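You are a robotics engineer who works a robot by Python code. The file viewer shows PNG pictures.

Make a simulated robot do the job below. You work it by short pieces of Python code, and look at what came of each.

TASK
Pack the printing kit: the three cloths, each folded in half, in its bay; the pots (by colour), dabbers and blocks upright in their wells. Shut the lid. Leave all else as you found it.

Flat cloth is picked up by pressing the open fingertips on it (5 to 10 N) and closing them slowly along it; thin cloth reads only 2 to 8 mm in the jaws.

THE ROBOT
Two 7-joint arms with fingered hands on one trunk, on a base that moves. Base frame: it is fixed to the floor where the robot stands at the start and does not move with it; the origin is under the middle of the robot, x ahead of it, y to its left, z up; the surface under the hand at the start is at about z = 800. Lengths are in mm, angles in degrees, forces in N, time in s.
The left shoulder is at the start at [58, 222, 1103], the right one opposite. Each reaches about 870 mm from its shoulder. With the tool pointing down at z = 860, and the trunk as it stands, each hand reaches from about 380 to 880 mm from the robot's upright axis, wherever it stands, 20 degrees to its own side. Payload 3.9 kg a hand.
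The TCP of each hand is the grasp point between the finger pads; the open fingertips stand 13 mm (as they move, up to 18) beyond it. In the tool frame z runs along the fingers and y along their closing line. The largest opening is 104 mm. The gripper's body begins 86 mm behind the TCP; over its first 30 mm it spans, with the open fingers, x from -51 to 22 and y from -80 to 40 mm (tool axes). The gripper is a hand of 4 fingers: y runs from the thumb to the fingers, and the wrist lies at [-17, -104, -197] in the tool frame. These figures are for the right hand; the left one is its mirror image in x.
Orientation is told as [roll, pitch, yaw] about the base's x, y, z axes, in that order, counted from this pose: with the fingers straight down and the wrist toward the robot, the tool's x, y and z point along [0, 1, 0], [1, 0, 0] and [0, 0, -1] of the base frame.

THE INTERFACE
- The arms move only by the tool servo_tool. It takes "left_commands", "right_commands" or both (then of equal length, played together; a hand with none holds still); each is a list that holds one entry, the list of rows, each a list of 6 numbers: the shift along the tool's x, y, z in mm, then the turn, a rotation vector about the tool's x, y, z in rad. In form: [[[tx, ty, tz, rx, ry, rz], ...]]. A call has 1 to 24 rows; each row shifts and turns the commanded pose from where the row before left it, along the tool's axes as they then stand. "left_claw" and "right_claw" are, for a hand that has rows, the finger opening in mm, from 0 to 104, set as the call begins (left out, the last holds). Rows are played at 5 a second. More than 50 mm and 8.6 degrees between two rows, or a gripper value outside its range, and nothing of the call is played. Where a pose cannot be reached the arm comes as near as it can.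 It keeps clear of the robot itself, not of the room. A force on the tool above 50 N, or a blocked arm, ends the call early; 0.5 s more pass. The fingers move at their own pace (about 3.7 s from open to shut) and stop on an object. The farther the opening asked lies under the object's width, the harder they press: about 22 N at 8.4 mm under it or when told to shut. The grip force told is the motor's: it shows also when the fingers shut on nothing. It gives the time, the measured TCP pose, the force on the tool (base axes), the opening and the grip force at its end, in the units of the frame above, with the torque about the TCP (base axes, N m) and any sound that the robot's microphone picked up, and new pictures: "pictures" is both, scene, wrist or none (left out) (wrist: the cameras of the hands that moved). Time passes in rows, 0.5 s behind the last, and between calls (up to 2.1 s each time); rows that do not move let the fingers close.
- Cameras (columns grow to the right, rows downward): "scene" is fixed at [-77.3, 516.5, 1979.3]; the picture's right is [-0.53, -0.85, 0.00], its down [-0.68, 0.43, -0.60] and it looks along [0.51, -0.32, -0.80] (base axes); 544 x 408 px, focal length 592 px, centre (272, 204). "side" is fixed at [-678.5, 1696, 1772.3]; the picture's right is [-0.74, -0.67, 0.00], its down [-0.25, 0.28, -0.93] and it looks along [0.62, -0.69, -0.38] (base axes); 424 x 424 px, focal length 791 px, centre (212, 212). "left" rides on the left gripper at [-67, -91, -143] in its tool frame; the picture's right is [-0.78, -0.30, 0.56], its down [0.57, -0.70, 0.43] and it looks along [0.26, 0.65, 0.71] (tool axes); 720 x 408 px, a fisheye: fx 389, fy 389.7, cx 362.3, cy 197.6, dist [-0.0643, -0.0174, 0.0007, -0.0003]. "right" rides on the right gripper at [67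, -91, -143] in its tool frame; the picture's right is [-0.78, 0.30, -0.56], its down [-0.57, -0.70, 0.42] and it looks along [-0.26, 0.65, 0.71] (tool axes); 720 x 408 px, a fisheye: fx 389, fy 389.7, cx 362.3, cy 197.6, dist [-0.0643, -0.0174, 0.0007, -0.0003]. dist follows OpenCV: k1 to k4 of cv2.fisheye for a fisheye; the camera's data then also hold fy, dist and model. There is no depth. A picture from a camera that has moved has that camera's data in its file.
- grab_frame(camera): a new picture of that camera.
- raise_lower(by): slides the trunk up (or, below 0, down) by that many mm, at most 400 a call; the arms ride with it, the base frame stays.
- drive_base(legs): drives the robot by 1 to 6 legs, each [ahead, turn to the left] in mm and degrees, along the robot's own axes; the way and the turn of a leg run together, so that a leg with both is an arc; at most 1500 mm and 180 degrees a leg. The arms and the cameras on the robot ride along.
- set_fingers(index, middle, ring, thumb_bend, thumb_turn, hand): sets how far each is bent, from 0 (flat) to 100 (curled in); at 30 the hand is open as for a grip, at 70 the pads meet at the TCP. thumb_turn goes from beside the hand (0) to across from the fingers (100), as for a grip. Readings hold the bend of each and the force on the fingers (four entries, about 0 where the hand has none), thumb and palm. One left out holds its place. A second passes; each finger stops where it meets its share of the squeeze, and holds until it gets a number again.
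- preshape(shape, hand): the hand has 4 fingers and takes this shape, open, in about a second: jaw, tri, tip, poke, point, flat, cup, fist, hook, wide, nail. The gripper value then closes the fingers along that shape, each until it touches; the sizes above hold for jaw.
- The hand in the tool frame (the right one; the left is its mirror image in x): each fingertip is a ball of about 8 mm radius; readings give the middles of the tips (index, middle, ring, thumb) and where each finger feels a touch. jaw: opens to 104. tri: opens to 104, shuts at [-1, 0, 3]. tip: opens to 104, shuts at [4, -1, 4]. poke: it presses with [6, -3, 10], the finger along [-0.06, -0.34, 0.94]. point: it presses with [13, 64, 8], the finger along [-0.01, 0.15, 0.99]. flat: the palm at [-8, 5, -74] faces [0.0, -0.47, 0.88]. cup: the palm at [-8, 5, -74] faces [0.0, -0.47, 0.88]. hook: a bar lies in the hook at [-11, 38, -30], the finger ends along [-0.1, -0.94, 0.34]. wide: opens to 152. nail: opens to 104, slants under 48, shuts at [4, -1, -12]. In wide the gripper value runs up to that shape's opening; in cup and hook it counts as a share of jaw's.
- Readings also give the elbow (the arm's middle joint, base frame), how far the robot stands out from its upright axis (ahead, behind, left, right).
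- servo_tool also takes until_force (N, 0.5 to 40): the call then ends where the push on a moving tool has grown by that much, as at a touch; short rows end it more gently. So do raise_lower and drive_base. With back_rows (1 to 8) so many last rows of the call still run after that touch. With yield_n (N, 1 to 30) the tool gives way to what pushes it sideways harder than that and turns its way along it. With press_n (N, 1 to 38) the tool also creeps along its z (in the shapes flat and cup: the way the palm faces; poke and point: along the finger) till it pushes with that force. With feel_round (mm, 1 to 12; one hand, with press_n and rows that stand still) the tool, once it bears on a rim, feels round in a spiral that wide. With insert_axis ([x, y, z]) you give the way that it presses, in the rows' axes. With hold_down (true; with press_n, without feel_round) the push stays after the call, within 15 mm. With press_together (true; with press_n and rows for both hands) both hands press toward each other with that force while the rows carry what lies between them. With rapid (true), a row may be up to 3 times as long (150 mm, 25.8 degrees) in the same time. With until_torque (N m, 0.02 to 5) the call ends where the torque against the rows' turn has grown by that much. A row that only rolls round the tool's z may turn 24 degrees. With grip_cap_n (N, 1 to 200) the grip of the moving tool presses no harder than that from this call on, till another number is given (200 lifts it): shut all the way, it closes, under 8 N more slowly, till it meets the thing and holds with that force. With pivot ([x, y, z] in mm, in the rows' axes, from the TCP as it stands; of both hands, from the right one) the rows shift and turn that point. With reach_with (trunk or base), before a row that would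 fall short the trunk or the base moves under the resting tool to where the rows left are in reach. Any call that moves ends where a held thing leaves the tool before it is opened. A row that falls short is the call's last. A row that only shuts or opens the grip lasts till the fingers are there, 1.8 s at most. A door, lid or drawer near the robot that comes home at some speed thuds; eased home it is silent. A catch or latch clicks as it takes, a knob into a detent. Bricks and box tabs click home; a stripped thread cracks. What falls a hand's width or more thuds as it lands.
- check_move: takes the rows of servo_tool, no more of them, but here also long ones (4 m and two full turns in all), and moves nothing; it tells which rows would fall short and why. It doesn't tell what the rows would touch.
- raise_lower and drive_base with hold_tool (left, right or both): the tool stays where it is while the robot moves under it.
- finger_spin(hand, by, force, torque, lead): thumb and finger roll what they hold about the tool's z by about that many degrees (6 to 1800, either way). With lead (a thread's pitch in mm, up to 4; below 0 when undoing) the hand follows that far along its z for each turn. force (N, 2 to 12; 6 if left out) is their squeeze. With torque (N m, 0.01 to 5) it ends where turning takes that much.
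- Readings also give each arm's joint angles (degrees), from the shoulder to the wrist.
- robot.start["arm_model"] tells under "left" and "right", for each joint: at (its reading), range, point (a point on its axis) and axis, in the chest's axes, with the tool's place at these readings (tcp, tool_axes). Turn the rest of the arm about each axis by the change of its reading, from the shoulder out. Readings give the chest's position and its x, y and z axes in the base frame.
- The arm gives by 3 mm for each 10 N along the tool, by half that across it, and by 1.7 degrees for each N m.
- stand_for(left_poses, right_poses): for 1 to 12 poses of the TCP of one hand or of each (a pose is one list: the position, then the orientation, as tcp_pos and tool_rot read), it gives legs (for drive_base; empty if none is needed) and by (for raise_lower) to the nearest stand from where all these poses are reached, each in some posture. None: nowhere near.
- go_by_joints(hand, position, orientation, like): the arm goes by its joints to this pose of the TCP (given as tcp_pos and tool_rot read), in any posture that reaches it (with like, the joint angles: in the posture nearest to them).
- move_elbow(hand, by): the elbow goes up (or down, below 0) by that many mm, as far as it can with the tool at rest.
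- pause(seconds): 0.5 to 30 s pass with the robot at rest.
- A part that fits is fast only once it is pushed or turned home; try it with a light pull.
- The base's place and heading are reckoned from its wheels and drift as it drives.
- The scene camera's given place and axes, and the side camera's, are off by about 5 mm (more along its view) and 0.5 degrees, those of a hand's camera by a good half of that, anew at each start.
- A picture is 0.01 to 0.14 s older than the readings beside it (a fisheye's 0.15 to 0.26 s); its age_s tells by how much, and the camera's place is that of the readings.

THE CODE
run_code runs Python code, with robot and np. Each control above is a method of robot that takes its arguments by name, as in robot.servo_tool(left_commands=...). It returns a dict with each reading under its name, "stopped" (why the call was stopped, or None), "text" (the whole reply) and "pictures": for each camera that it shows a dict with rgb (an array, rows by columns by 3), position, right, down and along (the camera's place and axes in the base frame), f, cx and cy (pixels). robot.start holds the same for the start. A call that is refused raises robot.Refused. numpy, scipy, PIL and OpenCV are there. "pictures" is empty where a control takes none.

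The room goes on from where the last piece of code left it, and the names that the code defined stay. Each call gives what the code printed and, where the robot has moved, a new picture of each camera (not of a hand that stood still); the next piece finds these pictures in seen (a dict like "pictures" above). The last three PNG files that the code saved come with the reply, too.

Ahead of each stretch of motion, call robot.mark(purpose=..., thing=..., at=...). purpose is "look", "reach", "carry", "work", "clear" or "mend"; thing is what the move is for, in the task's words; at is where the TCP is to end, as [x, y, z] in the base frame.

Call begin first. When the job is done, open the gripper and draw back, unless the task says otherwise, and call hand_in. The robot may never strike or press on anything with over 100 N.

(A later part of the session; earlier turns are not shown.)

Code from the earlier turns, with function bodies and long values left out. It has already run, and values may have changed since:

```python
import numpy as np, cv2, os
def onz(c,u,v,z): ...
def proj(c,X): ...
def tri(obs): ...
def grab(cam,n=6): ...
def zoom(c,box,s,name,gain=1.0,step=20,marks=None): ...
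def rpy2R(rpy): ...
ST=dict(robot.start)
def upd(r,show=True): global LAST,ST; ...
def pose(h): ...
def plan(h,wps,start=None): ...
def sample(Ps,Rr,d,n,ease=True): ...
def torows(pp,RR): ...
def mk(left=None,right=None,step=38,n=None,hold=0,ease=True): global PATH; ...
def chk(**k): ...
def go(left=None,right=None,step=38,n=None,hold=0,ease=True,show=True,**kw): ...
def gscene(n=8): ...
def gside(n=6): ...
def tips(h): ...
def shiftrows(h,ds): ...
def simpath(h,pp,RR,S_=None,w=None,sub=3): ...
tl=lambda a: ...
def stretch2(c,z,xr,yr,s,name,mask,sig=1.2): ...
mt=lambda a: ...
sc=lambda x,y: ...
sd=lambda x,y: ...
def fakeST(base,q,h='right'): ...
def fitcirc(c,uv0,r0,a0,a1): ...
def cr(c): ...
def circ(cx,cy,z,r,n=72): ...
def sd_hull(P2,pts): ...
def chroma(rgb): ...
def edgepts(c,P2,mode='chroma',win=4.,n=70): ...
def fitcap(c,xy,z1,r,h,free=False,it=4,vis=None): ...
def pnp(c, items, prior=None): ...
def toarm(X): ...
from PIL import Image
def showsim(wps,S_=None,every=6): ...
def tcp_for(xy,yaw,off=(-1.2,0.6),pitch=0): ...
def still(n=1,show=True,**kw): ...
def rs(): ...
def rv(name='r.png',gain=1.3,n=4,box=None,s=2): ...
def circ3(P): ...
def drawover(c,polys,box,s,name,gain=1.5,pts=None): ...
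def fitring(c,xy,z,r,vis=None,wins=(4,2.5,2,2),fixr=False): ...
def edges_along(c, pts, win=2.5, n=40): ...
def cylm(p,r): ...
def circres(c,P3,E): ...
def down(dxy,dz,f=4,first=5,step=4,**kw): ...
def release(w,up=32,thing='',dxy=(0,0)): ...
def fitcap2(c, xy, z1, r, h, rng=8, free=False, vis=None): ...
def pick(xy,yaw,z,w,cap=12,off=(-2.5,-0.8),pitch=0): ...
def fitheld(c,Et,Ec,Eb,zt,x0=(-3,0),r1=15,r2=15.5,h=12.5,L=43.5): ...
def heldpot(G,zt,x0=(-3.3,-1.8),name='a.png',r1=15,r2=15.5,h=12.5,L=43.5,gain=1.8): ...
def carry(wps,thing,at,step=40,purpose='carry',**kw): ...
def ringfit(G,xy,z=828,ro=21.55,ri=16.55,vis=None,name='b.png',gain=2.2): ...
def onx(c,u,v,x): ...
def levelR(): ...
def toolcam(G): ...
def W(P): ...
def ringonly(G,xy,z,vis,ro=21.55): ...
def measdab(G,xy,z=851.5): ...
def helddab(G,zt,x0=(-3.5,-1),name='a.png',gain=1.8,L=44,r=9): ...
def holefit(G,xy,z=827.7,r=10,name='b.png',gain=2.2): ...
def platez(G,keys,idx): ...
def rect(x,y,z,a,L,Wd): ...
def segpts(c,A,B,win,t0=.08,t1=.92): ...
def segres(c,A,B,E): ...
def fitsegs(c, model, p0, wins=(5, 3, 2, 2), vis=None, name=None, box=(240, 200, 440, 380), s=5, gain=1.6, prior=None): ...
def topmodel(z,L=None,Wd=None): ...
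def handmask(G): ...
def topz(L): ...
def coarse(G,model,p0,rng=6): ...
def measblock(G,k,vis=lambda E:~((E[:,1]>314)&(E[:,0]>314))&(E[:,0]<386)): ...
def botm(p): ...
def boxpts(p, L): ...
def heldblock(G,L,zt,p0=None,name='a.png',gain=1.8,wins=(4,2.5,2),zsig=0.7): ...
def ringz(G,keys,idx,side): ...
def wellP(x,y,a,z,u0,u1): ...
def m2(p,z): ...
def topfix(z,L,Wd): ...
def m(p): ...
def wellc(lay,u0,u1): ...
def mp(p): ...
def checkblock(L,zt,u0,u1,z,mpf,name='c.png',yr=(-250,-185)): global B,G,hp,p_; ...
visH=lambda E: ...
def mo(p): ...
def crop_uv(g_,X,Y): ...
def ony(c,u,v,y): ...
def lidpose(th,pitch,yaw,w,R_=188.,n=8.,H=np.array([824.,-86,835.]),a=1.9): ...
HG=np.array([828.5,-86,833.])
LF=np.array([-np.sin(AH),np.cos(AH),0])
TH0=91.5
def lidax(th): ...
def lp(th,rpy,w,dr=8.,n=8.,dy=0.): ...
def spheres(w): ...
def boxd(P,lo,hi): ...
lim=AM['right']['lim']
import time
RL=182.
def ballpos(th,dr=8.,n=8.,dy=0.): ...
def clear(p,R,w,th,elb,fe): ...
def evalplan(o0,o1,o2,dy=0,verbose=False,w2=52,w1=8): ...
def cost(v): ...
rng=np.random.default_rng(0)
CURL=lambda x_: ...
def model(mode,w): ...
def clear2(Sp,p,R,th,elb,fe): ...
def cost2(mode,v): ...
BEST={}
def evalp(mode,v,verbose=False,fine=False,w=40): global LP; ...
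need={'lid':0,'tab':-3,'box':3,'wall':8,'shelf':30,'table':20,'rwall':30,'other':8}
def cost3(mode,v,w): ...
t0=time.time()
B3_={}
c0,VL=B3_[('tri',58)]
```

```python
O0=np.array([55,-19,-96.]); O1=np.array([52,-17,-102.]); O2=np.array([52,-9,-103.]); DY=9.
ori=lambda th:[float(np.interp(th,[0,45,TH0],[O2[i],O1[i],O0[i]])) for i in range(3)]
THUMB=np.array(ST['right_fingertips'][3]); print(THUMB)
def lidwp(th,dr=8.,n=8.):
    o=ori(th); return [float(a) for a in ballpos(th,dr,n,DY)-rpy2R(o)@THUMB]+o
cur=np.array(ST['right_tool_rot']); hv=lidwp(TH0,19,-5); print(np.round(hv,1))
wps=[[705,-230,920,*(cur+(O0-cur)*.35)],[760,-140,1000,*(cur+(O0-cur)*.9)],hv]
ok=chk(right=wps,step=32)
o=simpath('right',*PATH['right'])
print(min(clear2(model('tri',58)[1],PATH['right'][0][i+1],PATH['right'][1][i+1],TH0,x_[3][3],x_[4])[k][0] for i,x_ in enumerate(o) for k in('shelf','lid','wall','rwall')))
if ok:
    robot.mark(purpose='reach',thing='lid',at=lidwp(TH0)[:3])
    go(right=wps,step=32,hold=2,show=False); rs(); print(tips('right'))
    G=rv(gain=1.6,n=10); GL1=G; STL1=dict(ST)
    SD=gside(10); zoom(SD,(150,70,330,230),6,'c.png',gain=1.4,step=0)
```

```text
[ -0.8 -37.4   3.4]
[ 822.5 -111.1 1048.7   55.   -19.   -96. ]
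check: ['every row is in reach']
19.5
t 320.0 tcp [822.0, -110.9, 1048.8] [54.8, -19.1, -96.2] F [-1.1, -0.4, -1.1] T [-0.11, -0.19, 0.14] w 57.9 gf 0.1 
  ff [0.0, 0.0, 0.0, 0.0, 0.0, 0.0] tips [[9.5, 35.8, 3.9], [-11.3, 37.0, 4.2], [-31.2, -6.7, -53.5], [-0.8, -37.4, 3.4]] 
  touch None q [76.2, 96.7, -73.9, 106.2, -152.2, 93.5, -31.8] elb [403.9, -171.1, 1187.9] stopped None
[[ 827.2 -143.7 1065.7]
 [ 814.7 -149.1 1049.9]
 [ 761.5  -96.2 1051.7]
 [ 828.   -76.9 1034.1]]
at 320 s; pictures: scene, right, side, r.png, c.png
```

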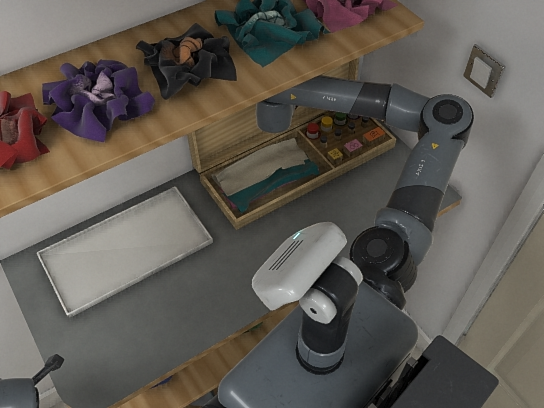

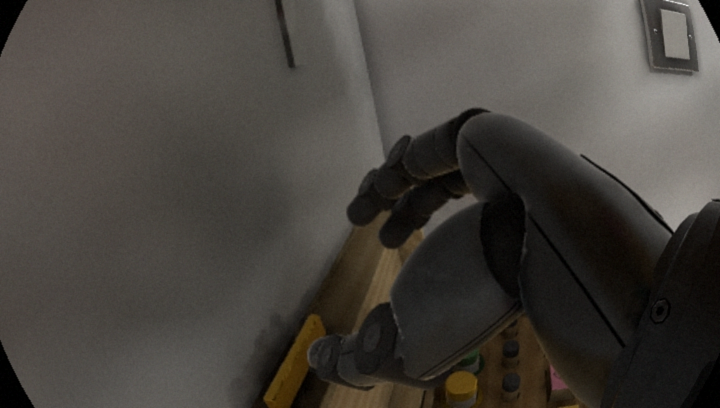

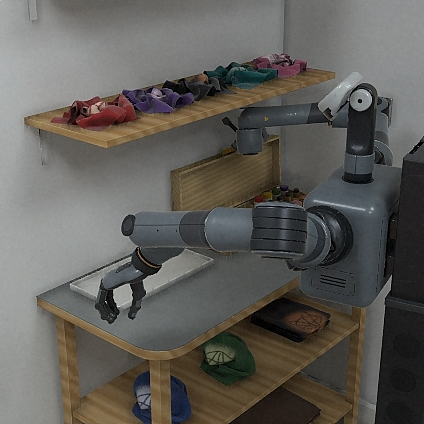

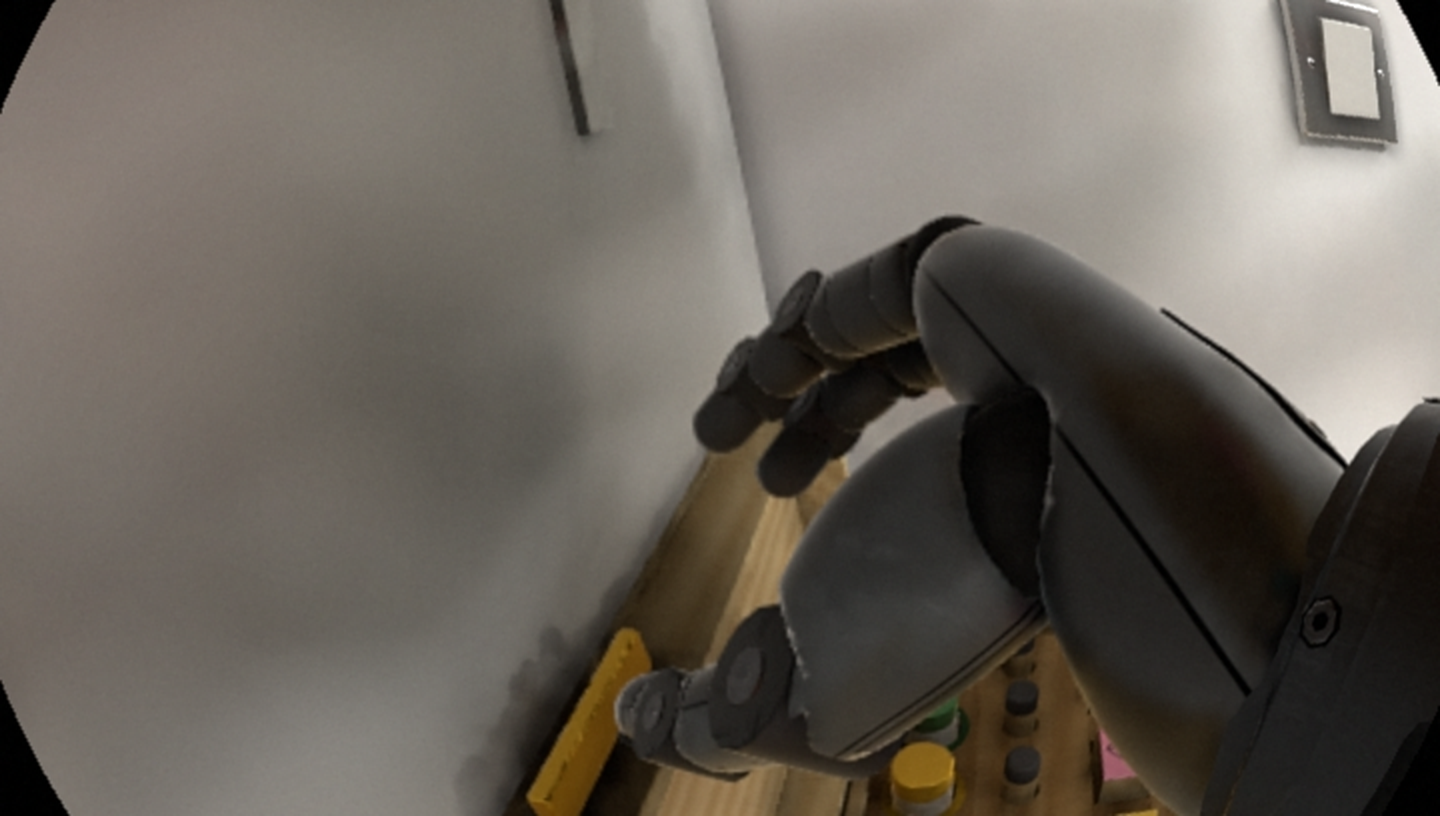

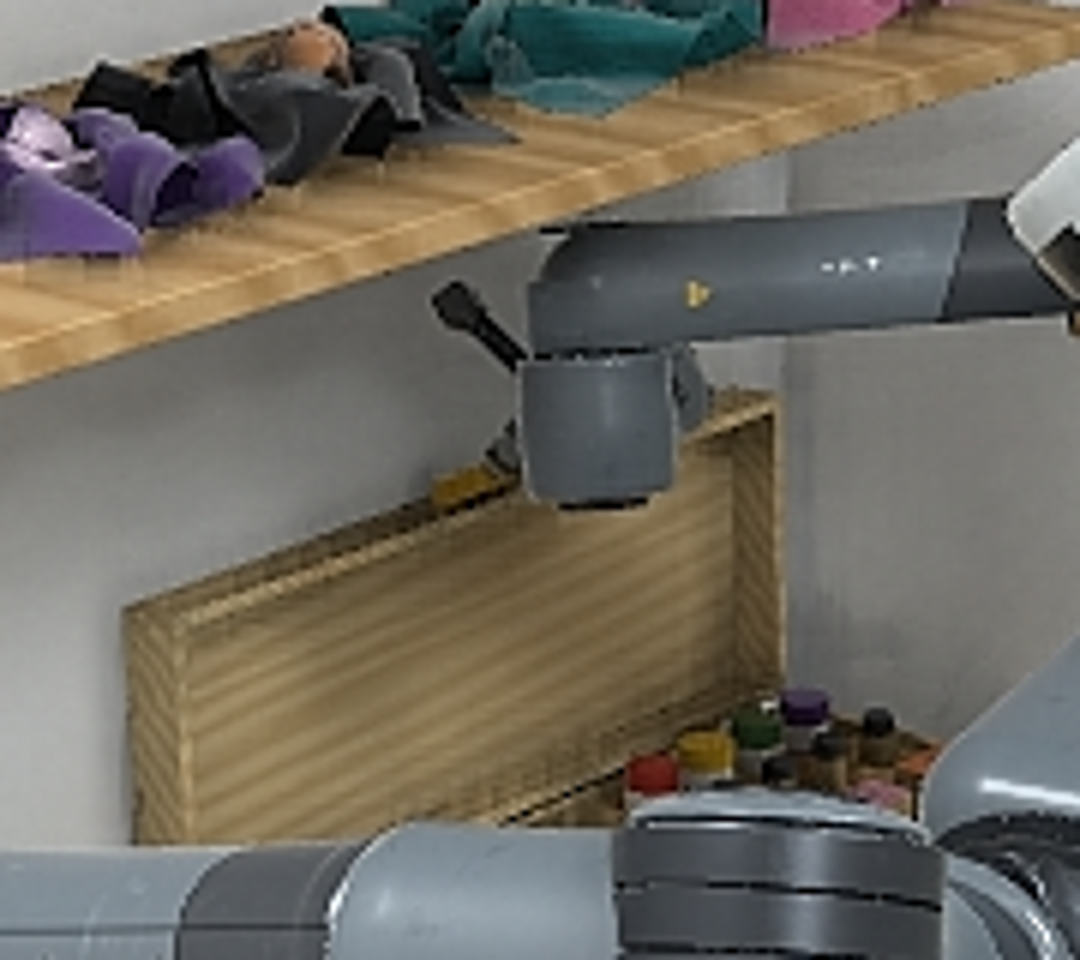

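```python
G=cr(grab('right',25)); GL1=G
def lidpt(th,r,n,y,H=None): er,en=lidax(th); return (HG if H is None else H)+er*r+en*n+LF*y
def seg(a,b,k=30): return a+np.outer(np.linspace(0,1,k),b-a)
def lidlines(th,H=None):
    L=lambda r,n,y:lidpt(th,r,n,y,H)
    return [seg(L(RL,0,-250),L(RL,0,60),80),seg(L(RL,36,-250),L(RL,36,60),80),seg(L(RL+12.5,16,-28),L(RL+12.5,16,28)),seg(L(RL+12.5,22,-28),L(RL+12.5,22,28)),seg(L(RL,16,-28),L(RL,16,28))]
drawover(G,lidlines(TH0)+[tips('right')[3:4]],(240,200,440,408),5,'a.png',gain=2.8)
zoom(G,(245,295,365,408),9,'b.png',gain=2.8,step=10)
print(np.round(G['position']))
```

```text
[ 758.   27. 1148.]
at 320 s; pictures: a.png, b.png
```

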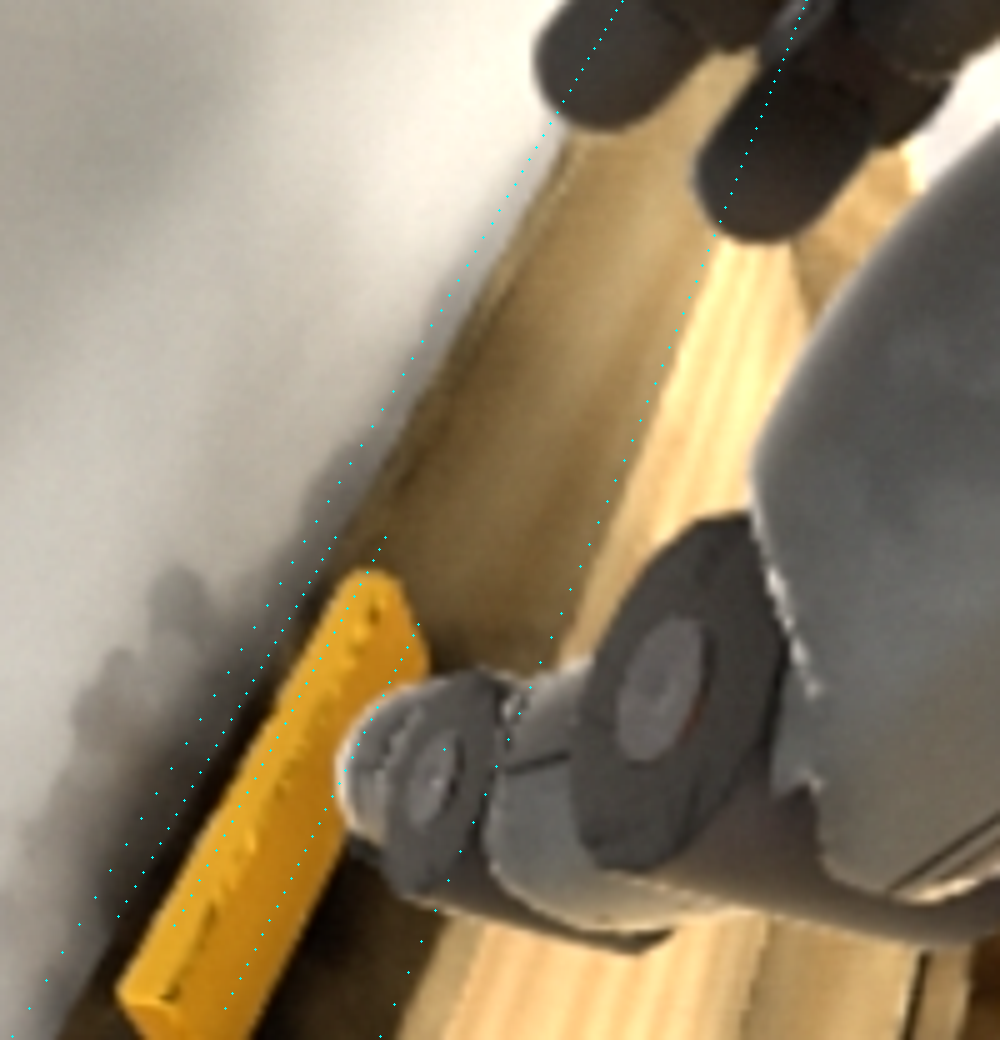

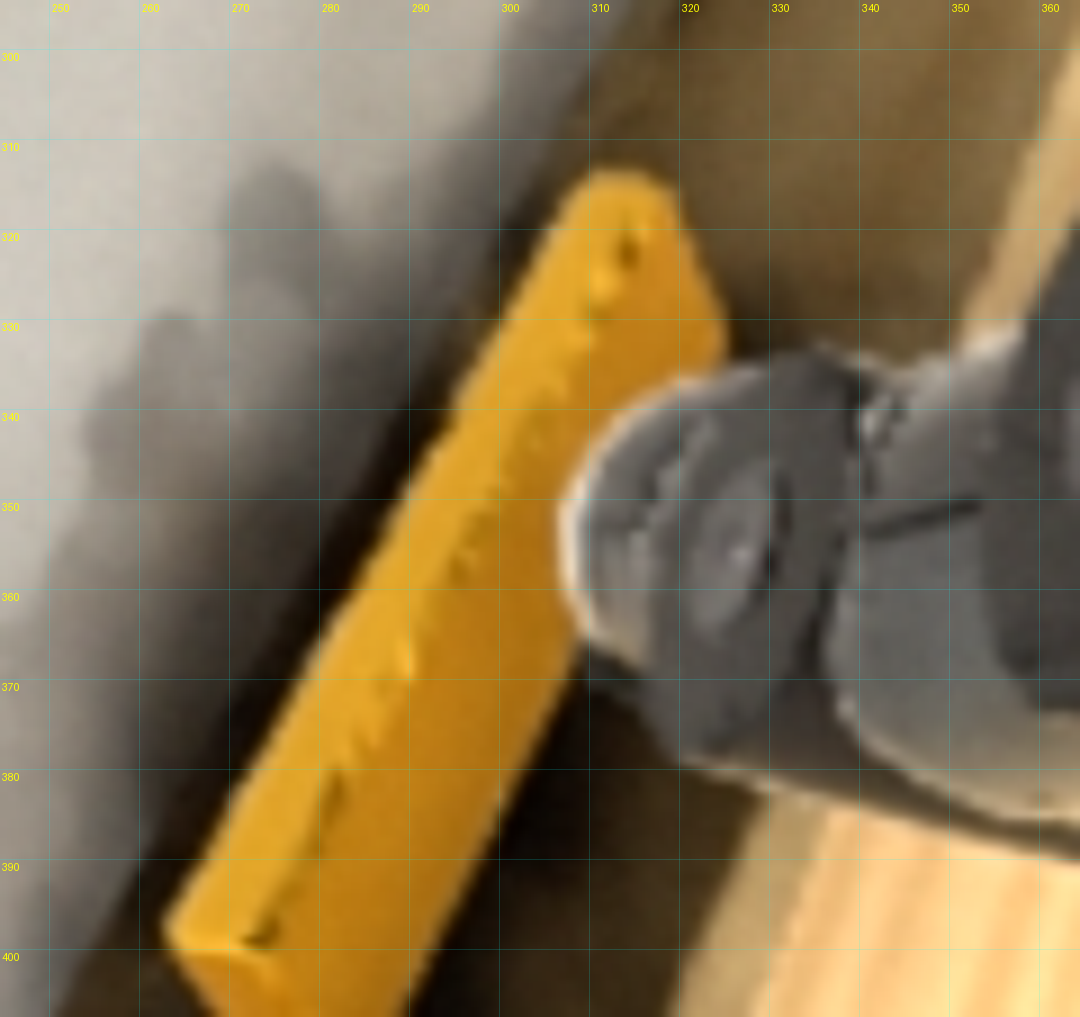

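```python
for zf in (1011,1013,1015,1017):
    f=lambda uv,z:np.round(onz(G,*uv,z)[:2],1).tolist()
    print(zf,'rim',f((319,406),zf),f((329,382),zf),f((351.5,331),zf),f((363,298),zf),'outer',f((250,407),zf-1),f((308,304),zf-1))
    print('     tab foot',f((325.5,332),zf),f((309,367),zf),f((289,407),zf))
    b=onz(G,325.5,332,zf); tp=ony(G,319,315.5,b[1]); print('     top front right',np.round(tp,1),'top',[f(uv,tp[2]) for uv in((309.5,314),(262.5,397.5),(274,400.5))])
print('thumb',tips('right')[3])
# where the camera sees the index and middle tips against where the readings put them
for i,uv in ((0,(360.5,212)),(1,(391.5,235))):
    print(i,np.round(proj(G,tips('right')[i]),1),uv)
for uv,nm in (((461,383),'yellow cap'),((511,349),'dabber'),((511,382),'dabber')):
    print(nm,np.round(onz(G,*uv,851),1))
```

```text
1011 rim [833.1, -60.5] [833.8, -75.9] [834.4, -113.2] [836.4, -142.2] outer [867.1, -51.7] [870.6, -135.4]
     tab foot [848.9, -110.9] [847.7, -83.9] [847.0, -56.7]
     top front right [ 849.3 -110.9 1023.2] top [[855.2, -111.6], [853.5, -51.2], [847.4, -51.0]]
1013 rim [832.0, -59.3] [832.7, -74.4] [833.2, -111.1] [835.3, -139.7] outer [865.5, -50.6] [868.9, -133.1]
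     tab foot [847.5, -108.9] [846.4, -82.3] [845.7, -55.5]
     top front right [ 847.9 -108.9 1025. ] top [[853.8, -109.5], [852.1, -50.0], [846.1, -49.9]]
1015 rim [830.9, -58.0] [831.5, -72.9] [832.1, -109.1] [834.1, -137.3] outer [864.0, -49.4] [867.3, -130.7]
     tab foot [846.2, -106.9] [845.1, -80.7] [844.4, -54.2]
     top front right [ 846.6 -106.9 1026.8] top [[852.4, -107.5], [850.7, -48.9], [844.8, -48.7]]
1017 rim [829.8, -56.7] [830.4, -71.4] [831.0, -107.0] [833.0, -134.8] outer [862.4, -48.3] [865.6, -128.4]
     tab foot [844.9, -104.9] [843.8, -79.0] [843.1, -53.0]
     top front right [ 845.3 -104.9 1028.6] top [[851.0, -105.5], [849.3, -47.8], [843.5, -47.6]]
thumb [ 828.   -76.9 1034.1]
0 [360.  213.8] (360.5, 212)
1 [390.4 234.2] (391.5, 235)
yellow cap [ 790.1 -205.8  851. ]
dabber [ 742.2 -250.3  851. ]
dabber [ 741.4 -205.3  851. ]
at 320 s; pictures: none, as the robot has not moved
```

```python
print(HG,RL,DY,THUMB)
rs()
```

```text
[828.5 -86.  833. ] 182.0 9.0 [ -0.8 -37.4   3.4]
t 320.0 tcp [822.0, -110.9, 1048.8] [54.8, -19.1, -96.2] F [-1.1, -0.4, -1.1] T [-0.11, -0.19, 0.14] w 57.9 gf 0.1 
  ff [0.0, 0.0, 0.0, 0.0, 0.0, 0.0] tips [[9.5, 35.8, 3.9], [-11.3, 37.0, 4.2], [-31.2, -6.7, -53.5], [-0.8, -37.4, 3.4]] 
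  touch None q [76.2, 96.7, -73.9, 106.2, -152.2, 93.5, -31.8] elb [403.9, -171.1, 1187.9] stopped None
at 320 s; pictures: none, as the robot has not moved
```

```python
G=rv('r.png',1.3,4,None,2)
S=gscene(4); Image.fromarray(S['rgb'].astype(np.uint8)).resize((1088,816),Image.LANCZOS).save('s.png')
print(tips('right'))
p,R=pose('right'); print(R)
for th in [91.5,70,45,20,0]:
    er,en=lidax(th); Rr=rpy2R(ori(th)); print(th,np.round(lidwp(th,8,5.5),1),'er in tool',np.round(Rr.T@er,2),'en in tool',np.round(Rr.T@en,2), np.round(ballpos(th,8,5.5,DY),1))
```

```text
[[ 827.2 -143.7 1065.7]
 [ 814.7 -149.1 1049.9]
 [ 761.5  -96.2 1051.7]
 [ 828.   -76.9 1034.1]]
[[ 0.6 -0.1  0.8]
 [ 0.2 -0.9 -0.3]
 [ 0.8  0.3 -0.5]]
91.5 [ 832.7 -110.7 1037.4   55.   -19.   -96. ] er in tool [ 0.8  0.3 -0.5] en in tool [ 0.6 -0.1  0.8] [ 838.7  -76.7 1022.8]
70 [ 760.9 -113.  1027.6   53.6  -18.1  -98.8] er in tool [ 0.5  0.3 -0.8] en in tool [ 0.8 -0.1  0.5] [ 768.4  -79.  1013.4]
45 [ 688.4 -115.1  984.8   52.   -17.  -102. ] er in tool [ 0.1  0.4 -0.9] en in tool [1.  0.  0.1] [697.8 -81.3 971.2]
20 [ 641.7 -117.4  913.9   52.   -12.6 -102.6] er in tool [-0.3  0.3 -0.9] en in tool [ 0.9  0.1 -0.3] [651.6 -82.9 903.2]
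0 [ 628.  -118.4  847.    52.    -9.  -103. ] er in tool [-0.6  0.2 -0.7] en in tool [ 0.8  0.2 -0.6] [638.3 -83.3 838.5]
at 320 s; pictures: r.png, s.png
```

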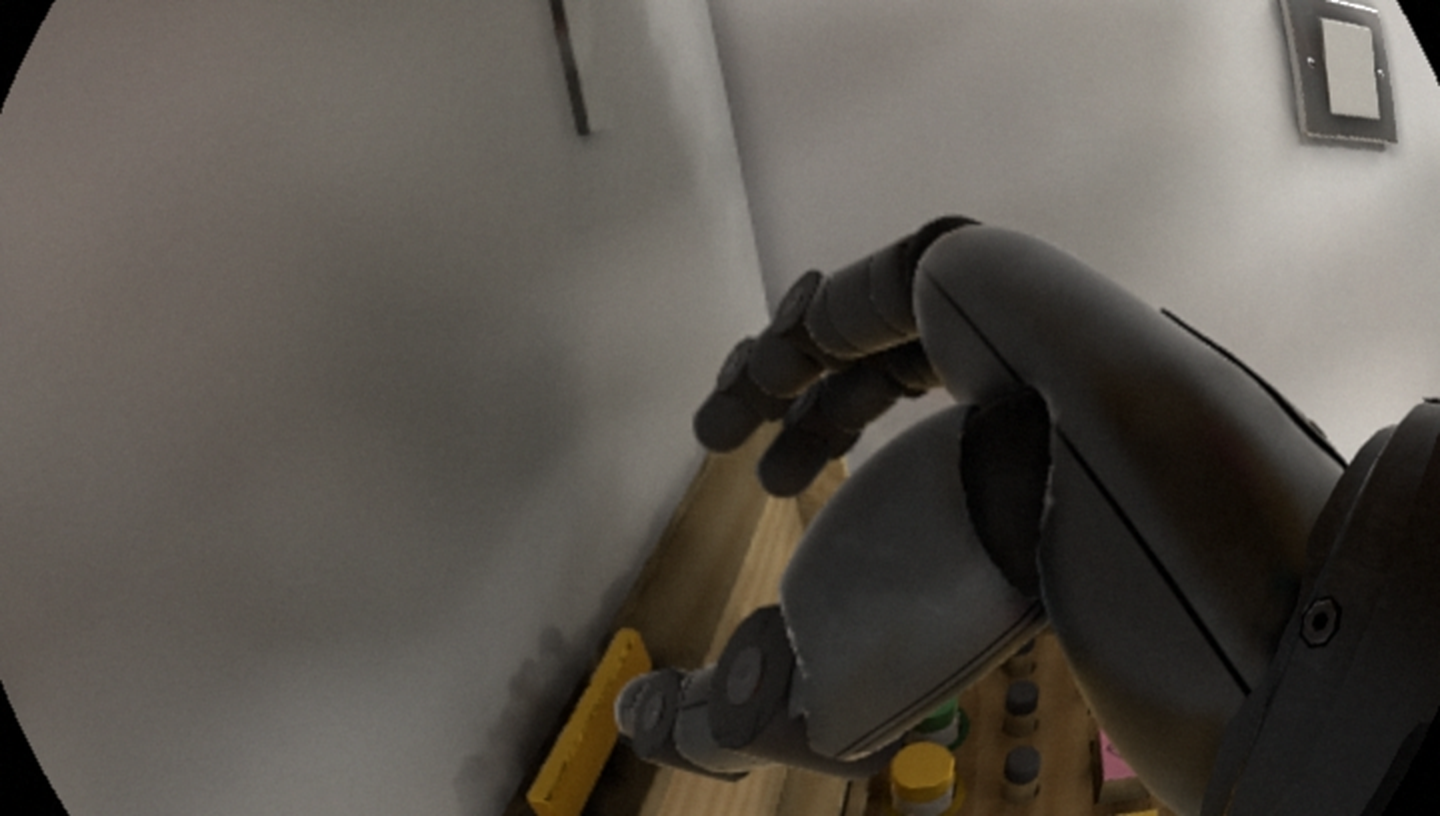

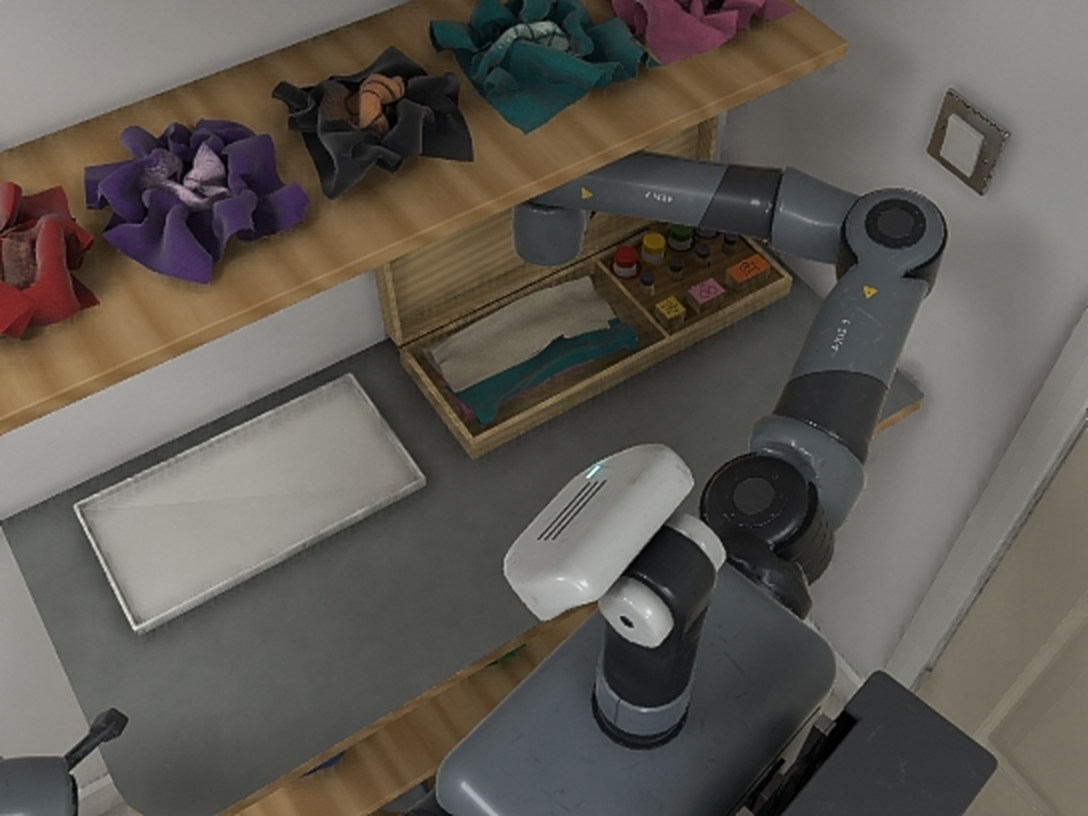

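```python
robot.mark(purpose='reach',thing='lid',at=[831.5,-110.6,1036.0])
d=[[4.5,0.2,-1.5],[3.5,0.1,-2.5],[1.5,0,-3],[0,0,-2.5],[0,0,-2],[0,0,-2],[0,0,-2],[0,0,-2],[0,0,-2],[0,0,-2]]
r=upd(robot.servo_tool(right_commands=[shiftrows('right',d)],until_force=3),False); rs()
print(tips('right'))
G=rv('r.png',1.3,4,None,2)
```

```text
t 322.2 tcp [831.2, -110.0, 1034.8] [54.8, -19.1, -96.0] F [-2.1, -0.3, 0.6] T [-0.04, -0.14, 0.12] w 57.1 gf 0.0 
  ff [0.1, 0.1, 0.0, 0.0, 2.6, 0.0] tips [[9.5, 35.8, 3.9], [-11.3, 37.0, 4.2], [-31.2, -6.7, -53.5], [0.4, -37.3, 3.3]] 
  touch [None, None, None, [0.1, -41.3, 12.6]] q [74.9, 94.5, -74.3, 104.1, -153.3, 92.6, -30.6] elb [412.0, -166.9, 1181.9] stopped stopped in row 9 (right hand): the force on the tool changed by as much as was asked; the commanded pose now lies on the row's line, as far along as the tool got
  >> stopped in row 9 (right hand): the force on the tool changed by as much as was asked; the commanded pose now lies on the row's line, as far along as the tool got
[[ 836.5 -142.8 1051.7]
 [ 824.1 -148.2 1035.9]
 [ 770.7  -95.5 1037.7]
 [ 837.7  -75.8 1021.1]]
at 322 s; pictures: scene, right, side, r.png
```

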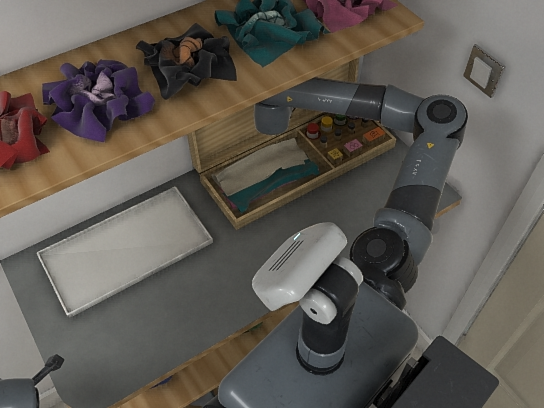

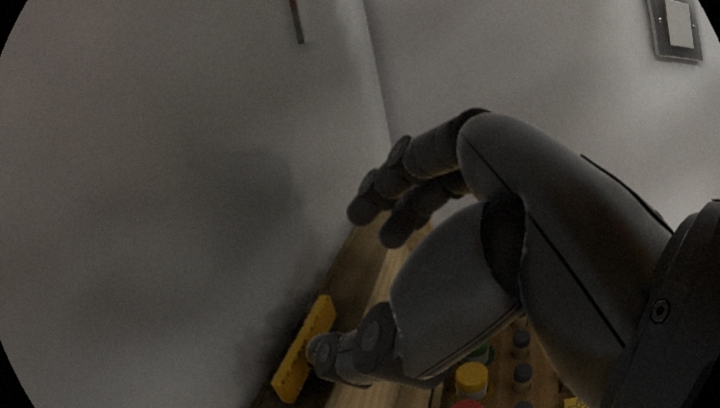

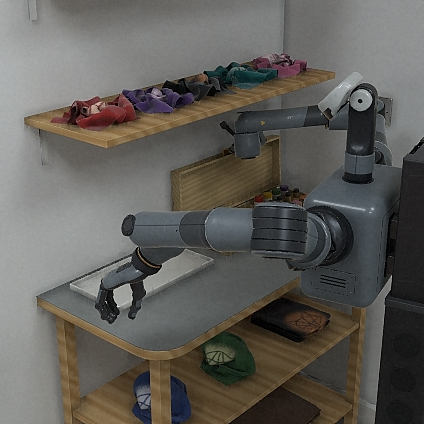

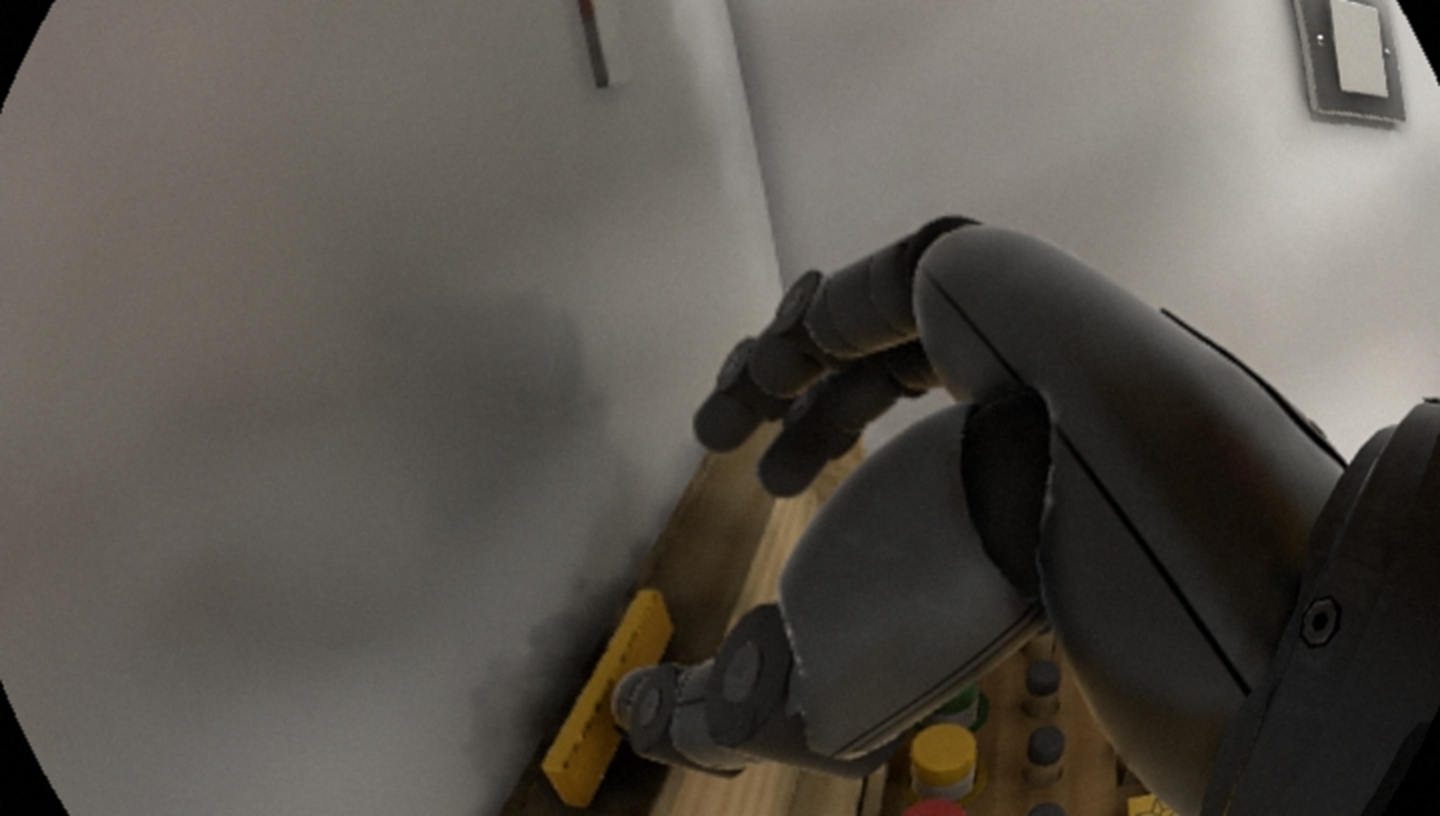

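```python
GL2=G
print(GL1['position'],GL2['position'])
def cz(c,box,s,gain=1.8):
    return Image.fromarray(np.clip(c['rgb']*gain,0,255).astype(np.uint8)).crop(box).resize(((box[2]-box[0])*s,(box[3]-box[1])*s),Image.BICUBIC)
box=(250,280,400,408)
a=cz(GL1,box,7); b=cz(GL2,box,7)
a.save('a.png'); b.save('b.png')
```

```text
[ 757.7   26.9 1148. ] [ 766.6   27.3 1134.3]
at 322 s; pictures: a.png, b.png
```

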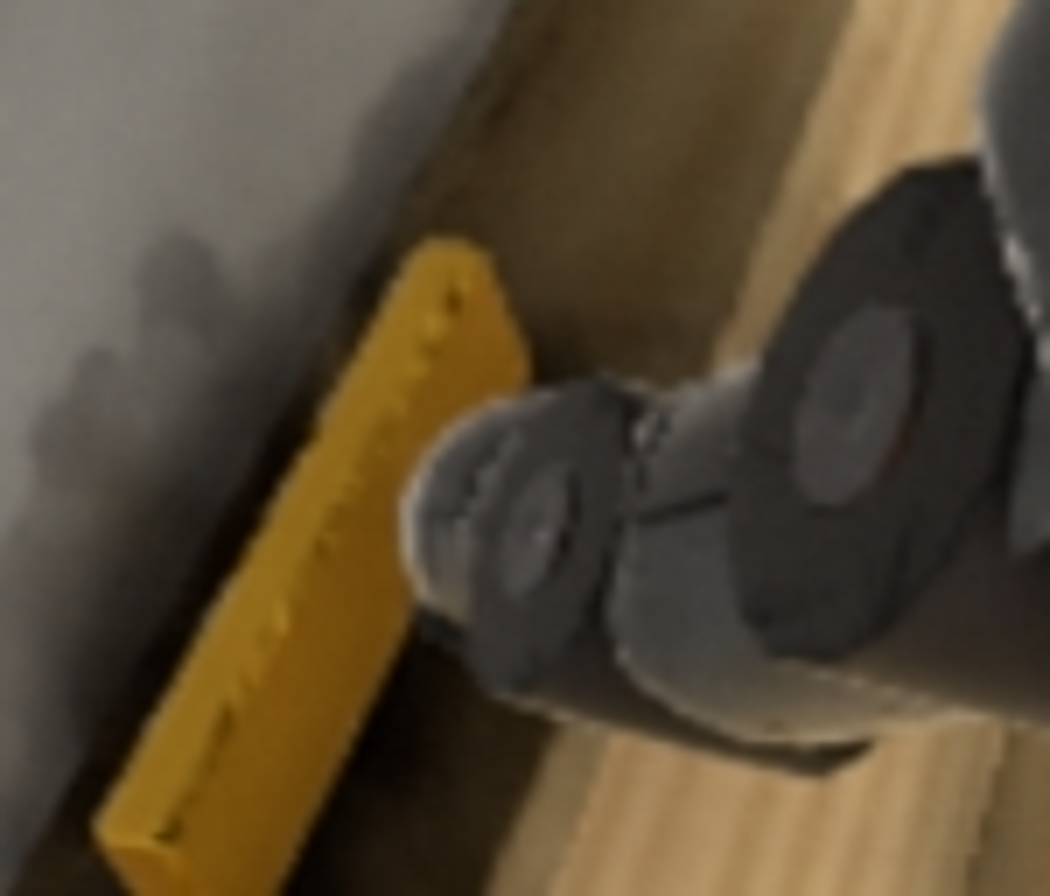

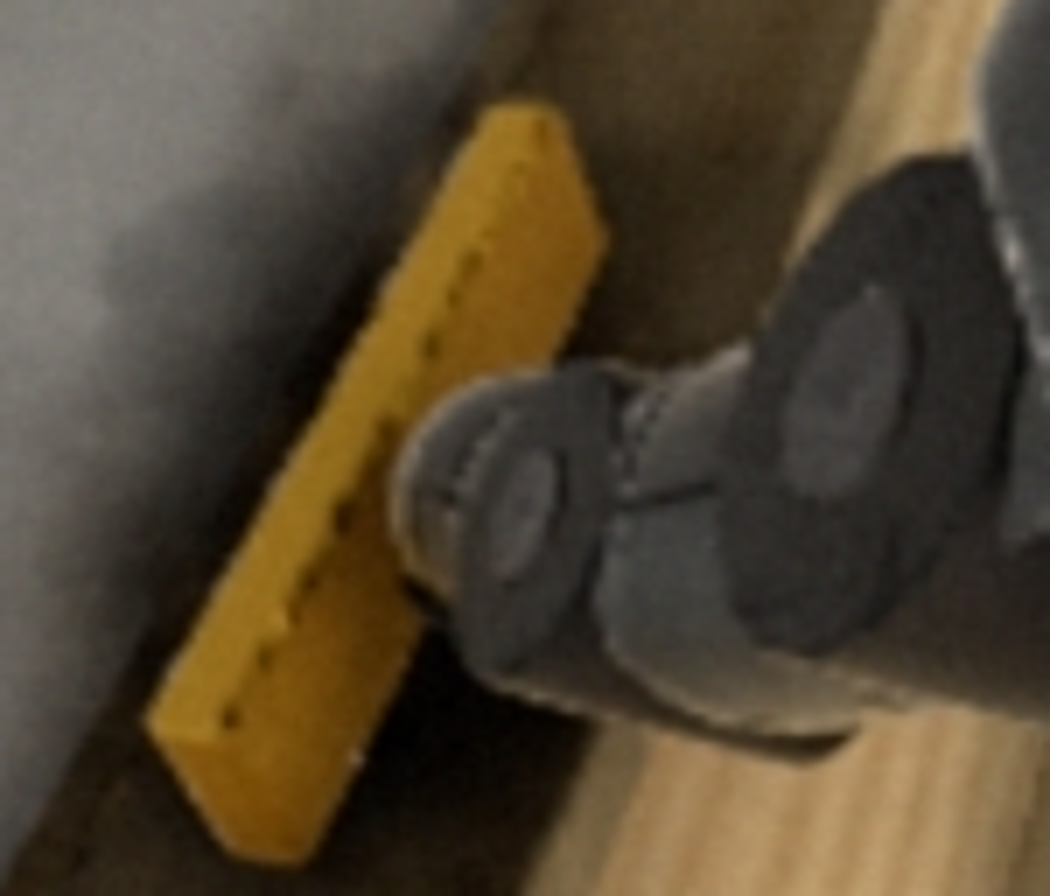

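```python
f=lambda x,y:(250+x/7-0.5,280+y/7-0.5)
for nm,pa,pb in [('near top back',(92,828),(143,718)),('far base front',(532,372),(609,240)),('far top back',(420,240),(492,103)),('far top front',(485,245),(560,107)),('near top front',(175,845),(228,738))]:
    X,e=tri([(GL1,*f(*pa)),(GL2,*f(*pb))]); print(nm,np.round(X,1),np.round(e,2))
for z in (1011,1013,1015):
    print(z,'base near',np.round(onz(GL2,*f(305,865),z),1),'base far',np.round(onz(GL2,*f(609,240),z),1),'rim',np.round(onz(GL2,*f(520,890),z),1),np.round(onz(GL2,*f(590,725),z),1),np.round(onz(GL2,*f(880,5),z),1))
print('ball px',(proj(GL2,tips('right')[3])-np.array([250,280])+0.5)*7)
```

```text
near top back [ 856.8  -53.9 1018.5] [0.2 0.2]
far base front [ 845.5 -105.9 1015.3] [0.2 0.2]
far top back [ 855.1 -111.8 1022.9] [0.3 0.3]
far top front [ 850.2 -112.8 1022. ] [0.3 0.3]
near top front [ 854.9  -58.  1012.3] [0.1 0.1]
1011 base near [ 846.3  -50.1 1011. ] base far [ 848.1 -110.6 1011. ] rim [ 832.5  -51.2 1011. ] [ 832.9  -64.6 1011. ] [ 835.3 -140.7 1011. ]
1013 base near [ 845.   -48.8 1013. ] base far [ 846.8 -108.3 1013. ] rim [ 831.4  -49.9 1013. ] [ 831.8  -63.1 1013. ] [ 834.2 -138.  1013. ]
1015 base near [ 843.7  -47.6 1015. ] base far [ 845.4 -106.1 1015. ] rim [ 830.4  -48.6 1015. ] [ 830.8  -61.6 1015. ] [ 833.1 -135.3 1015. ]
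ball px [537.  483.5]
at 322 s; pictures: none, as the robot has not moved
```

```python
DY=10.
def arcrows(ths,drs,ns):
    p,R=pose('right'); rows=[]
    from scipy.spatial.transform import Rotation as Rot
    for th,dr,n in zip(ths,drs,ns):
        w=lidwp(th,dr,n); R2=rpy2R(w[3:]); p2=np.array(w[:3])
        rows.append([float(v) for v in np.r_[R.T@(p2-p),Rot.from_matrix(R.T@R2).as_rotvec()]]); p,R=p2,R2
    return rows,p
ths=[91.5,90.8,89.3,87.3,85,82.5,80,77.5,75,72.5,70,67.5,65,63,62]
rows,pe=arcrows(ths,[3.3]*len(ths),[4.]*len(ths))
print(np.round(rows,3)[:4],pe)
r=robot.check_move(right_commands=[rows]); print([x for x in r['text'].split('\n') if 'fingertips' not in x])
Sp=model('tri',58)[1]
print(clear2(Sp,np.array(lidwp(62,3.3,4)[:3]),rpy2R(ori(62)),62,np.array(ST['right_elbow']),np.array([700,-100,1150.])))
```

```text
[[-1.6 -0.8  1.   0.   0.   0. ]
 [-1.3  0.3 -1.9 -0.  -0.   0. ]
 [-2.9  0.7 -3.9 -0.  -0.   0. ]
 [-4.1  0.8 -5.1 -0.  -0.   0. ]] [ 736.6 -112.7 1012.4]
['every row is in reach']
{'lid': (3.8, 0), 'tab': (6.0, 0), 'box': (163.5, 0), 'wall': (114.9, 25), 'shelf': (35.3, 23), 'table': (193.5, 0), 'rwall': (141.1, 20)}
at 322 s; pictures: scene, side
```

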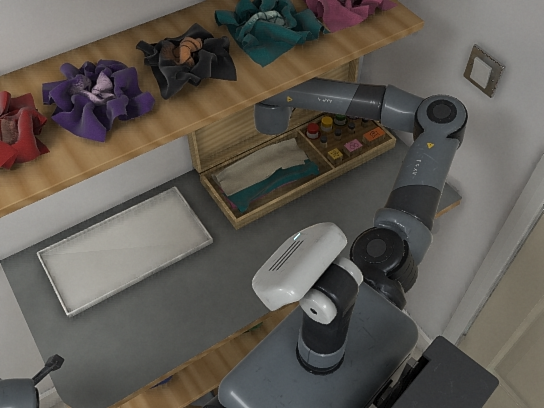

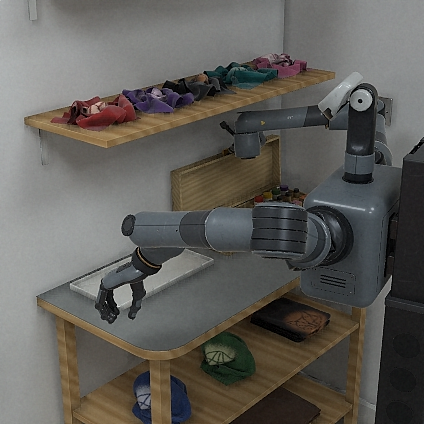

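```python
ths=[91.5,90.8,89.3,87.3,85,82.5,80,77.5,75,73,72]
rows,pe=arcrows(ths,[3.0]*len(ths),[4.]*len(ths))
robot.mark(purpose='work',thing='lid',at=[float(v) for v in lidwp(0,6,4)[:3]])
r=upd(robot.servo_tool(right_commands=[rows]),False); rs()
print(tips('right'))
G=rv('r.png',1.3,4,None,2)
```

```text
t 324.9 tcp [767.2, -111.0, 1028.6] [54.7, -17.7, -98.4] F [-3.2, -0.7, 7.7] T [0.18, -0.23, 0.18] w 56.9 gf 0.1 
  ff [0.1, 0.0, 0.1, 0.0, 10.4, 0.0] tips [[9.5, 35.8, 3.9], [-11.3, 37.0, 4.2], [-31.2, -6.7, -53.5], [0.4, -37.3, 3.3]] 
  touch [None, None, None, [-4.6, -41.3, 11.9]] q [73.2, 102.3, -73.5, 116.7, -150.0, 98.4, -25.4] elb [378.0, -183.0, 1193.0] stopped None
[[ 771.  -144.4 1044.7]
 [ 758.5 -148.9 1028.8]
 [ 707.3  -94.  1031.8]
 [ 775.2  -76.7 1015.8]]
at 325 s; pictures: scene, right, side, r.png
```

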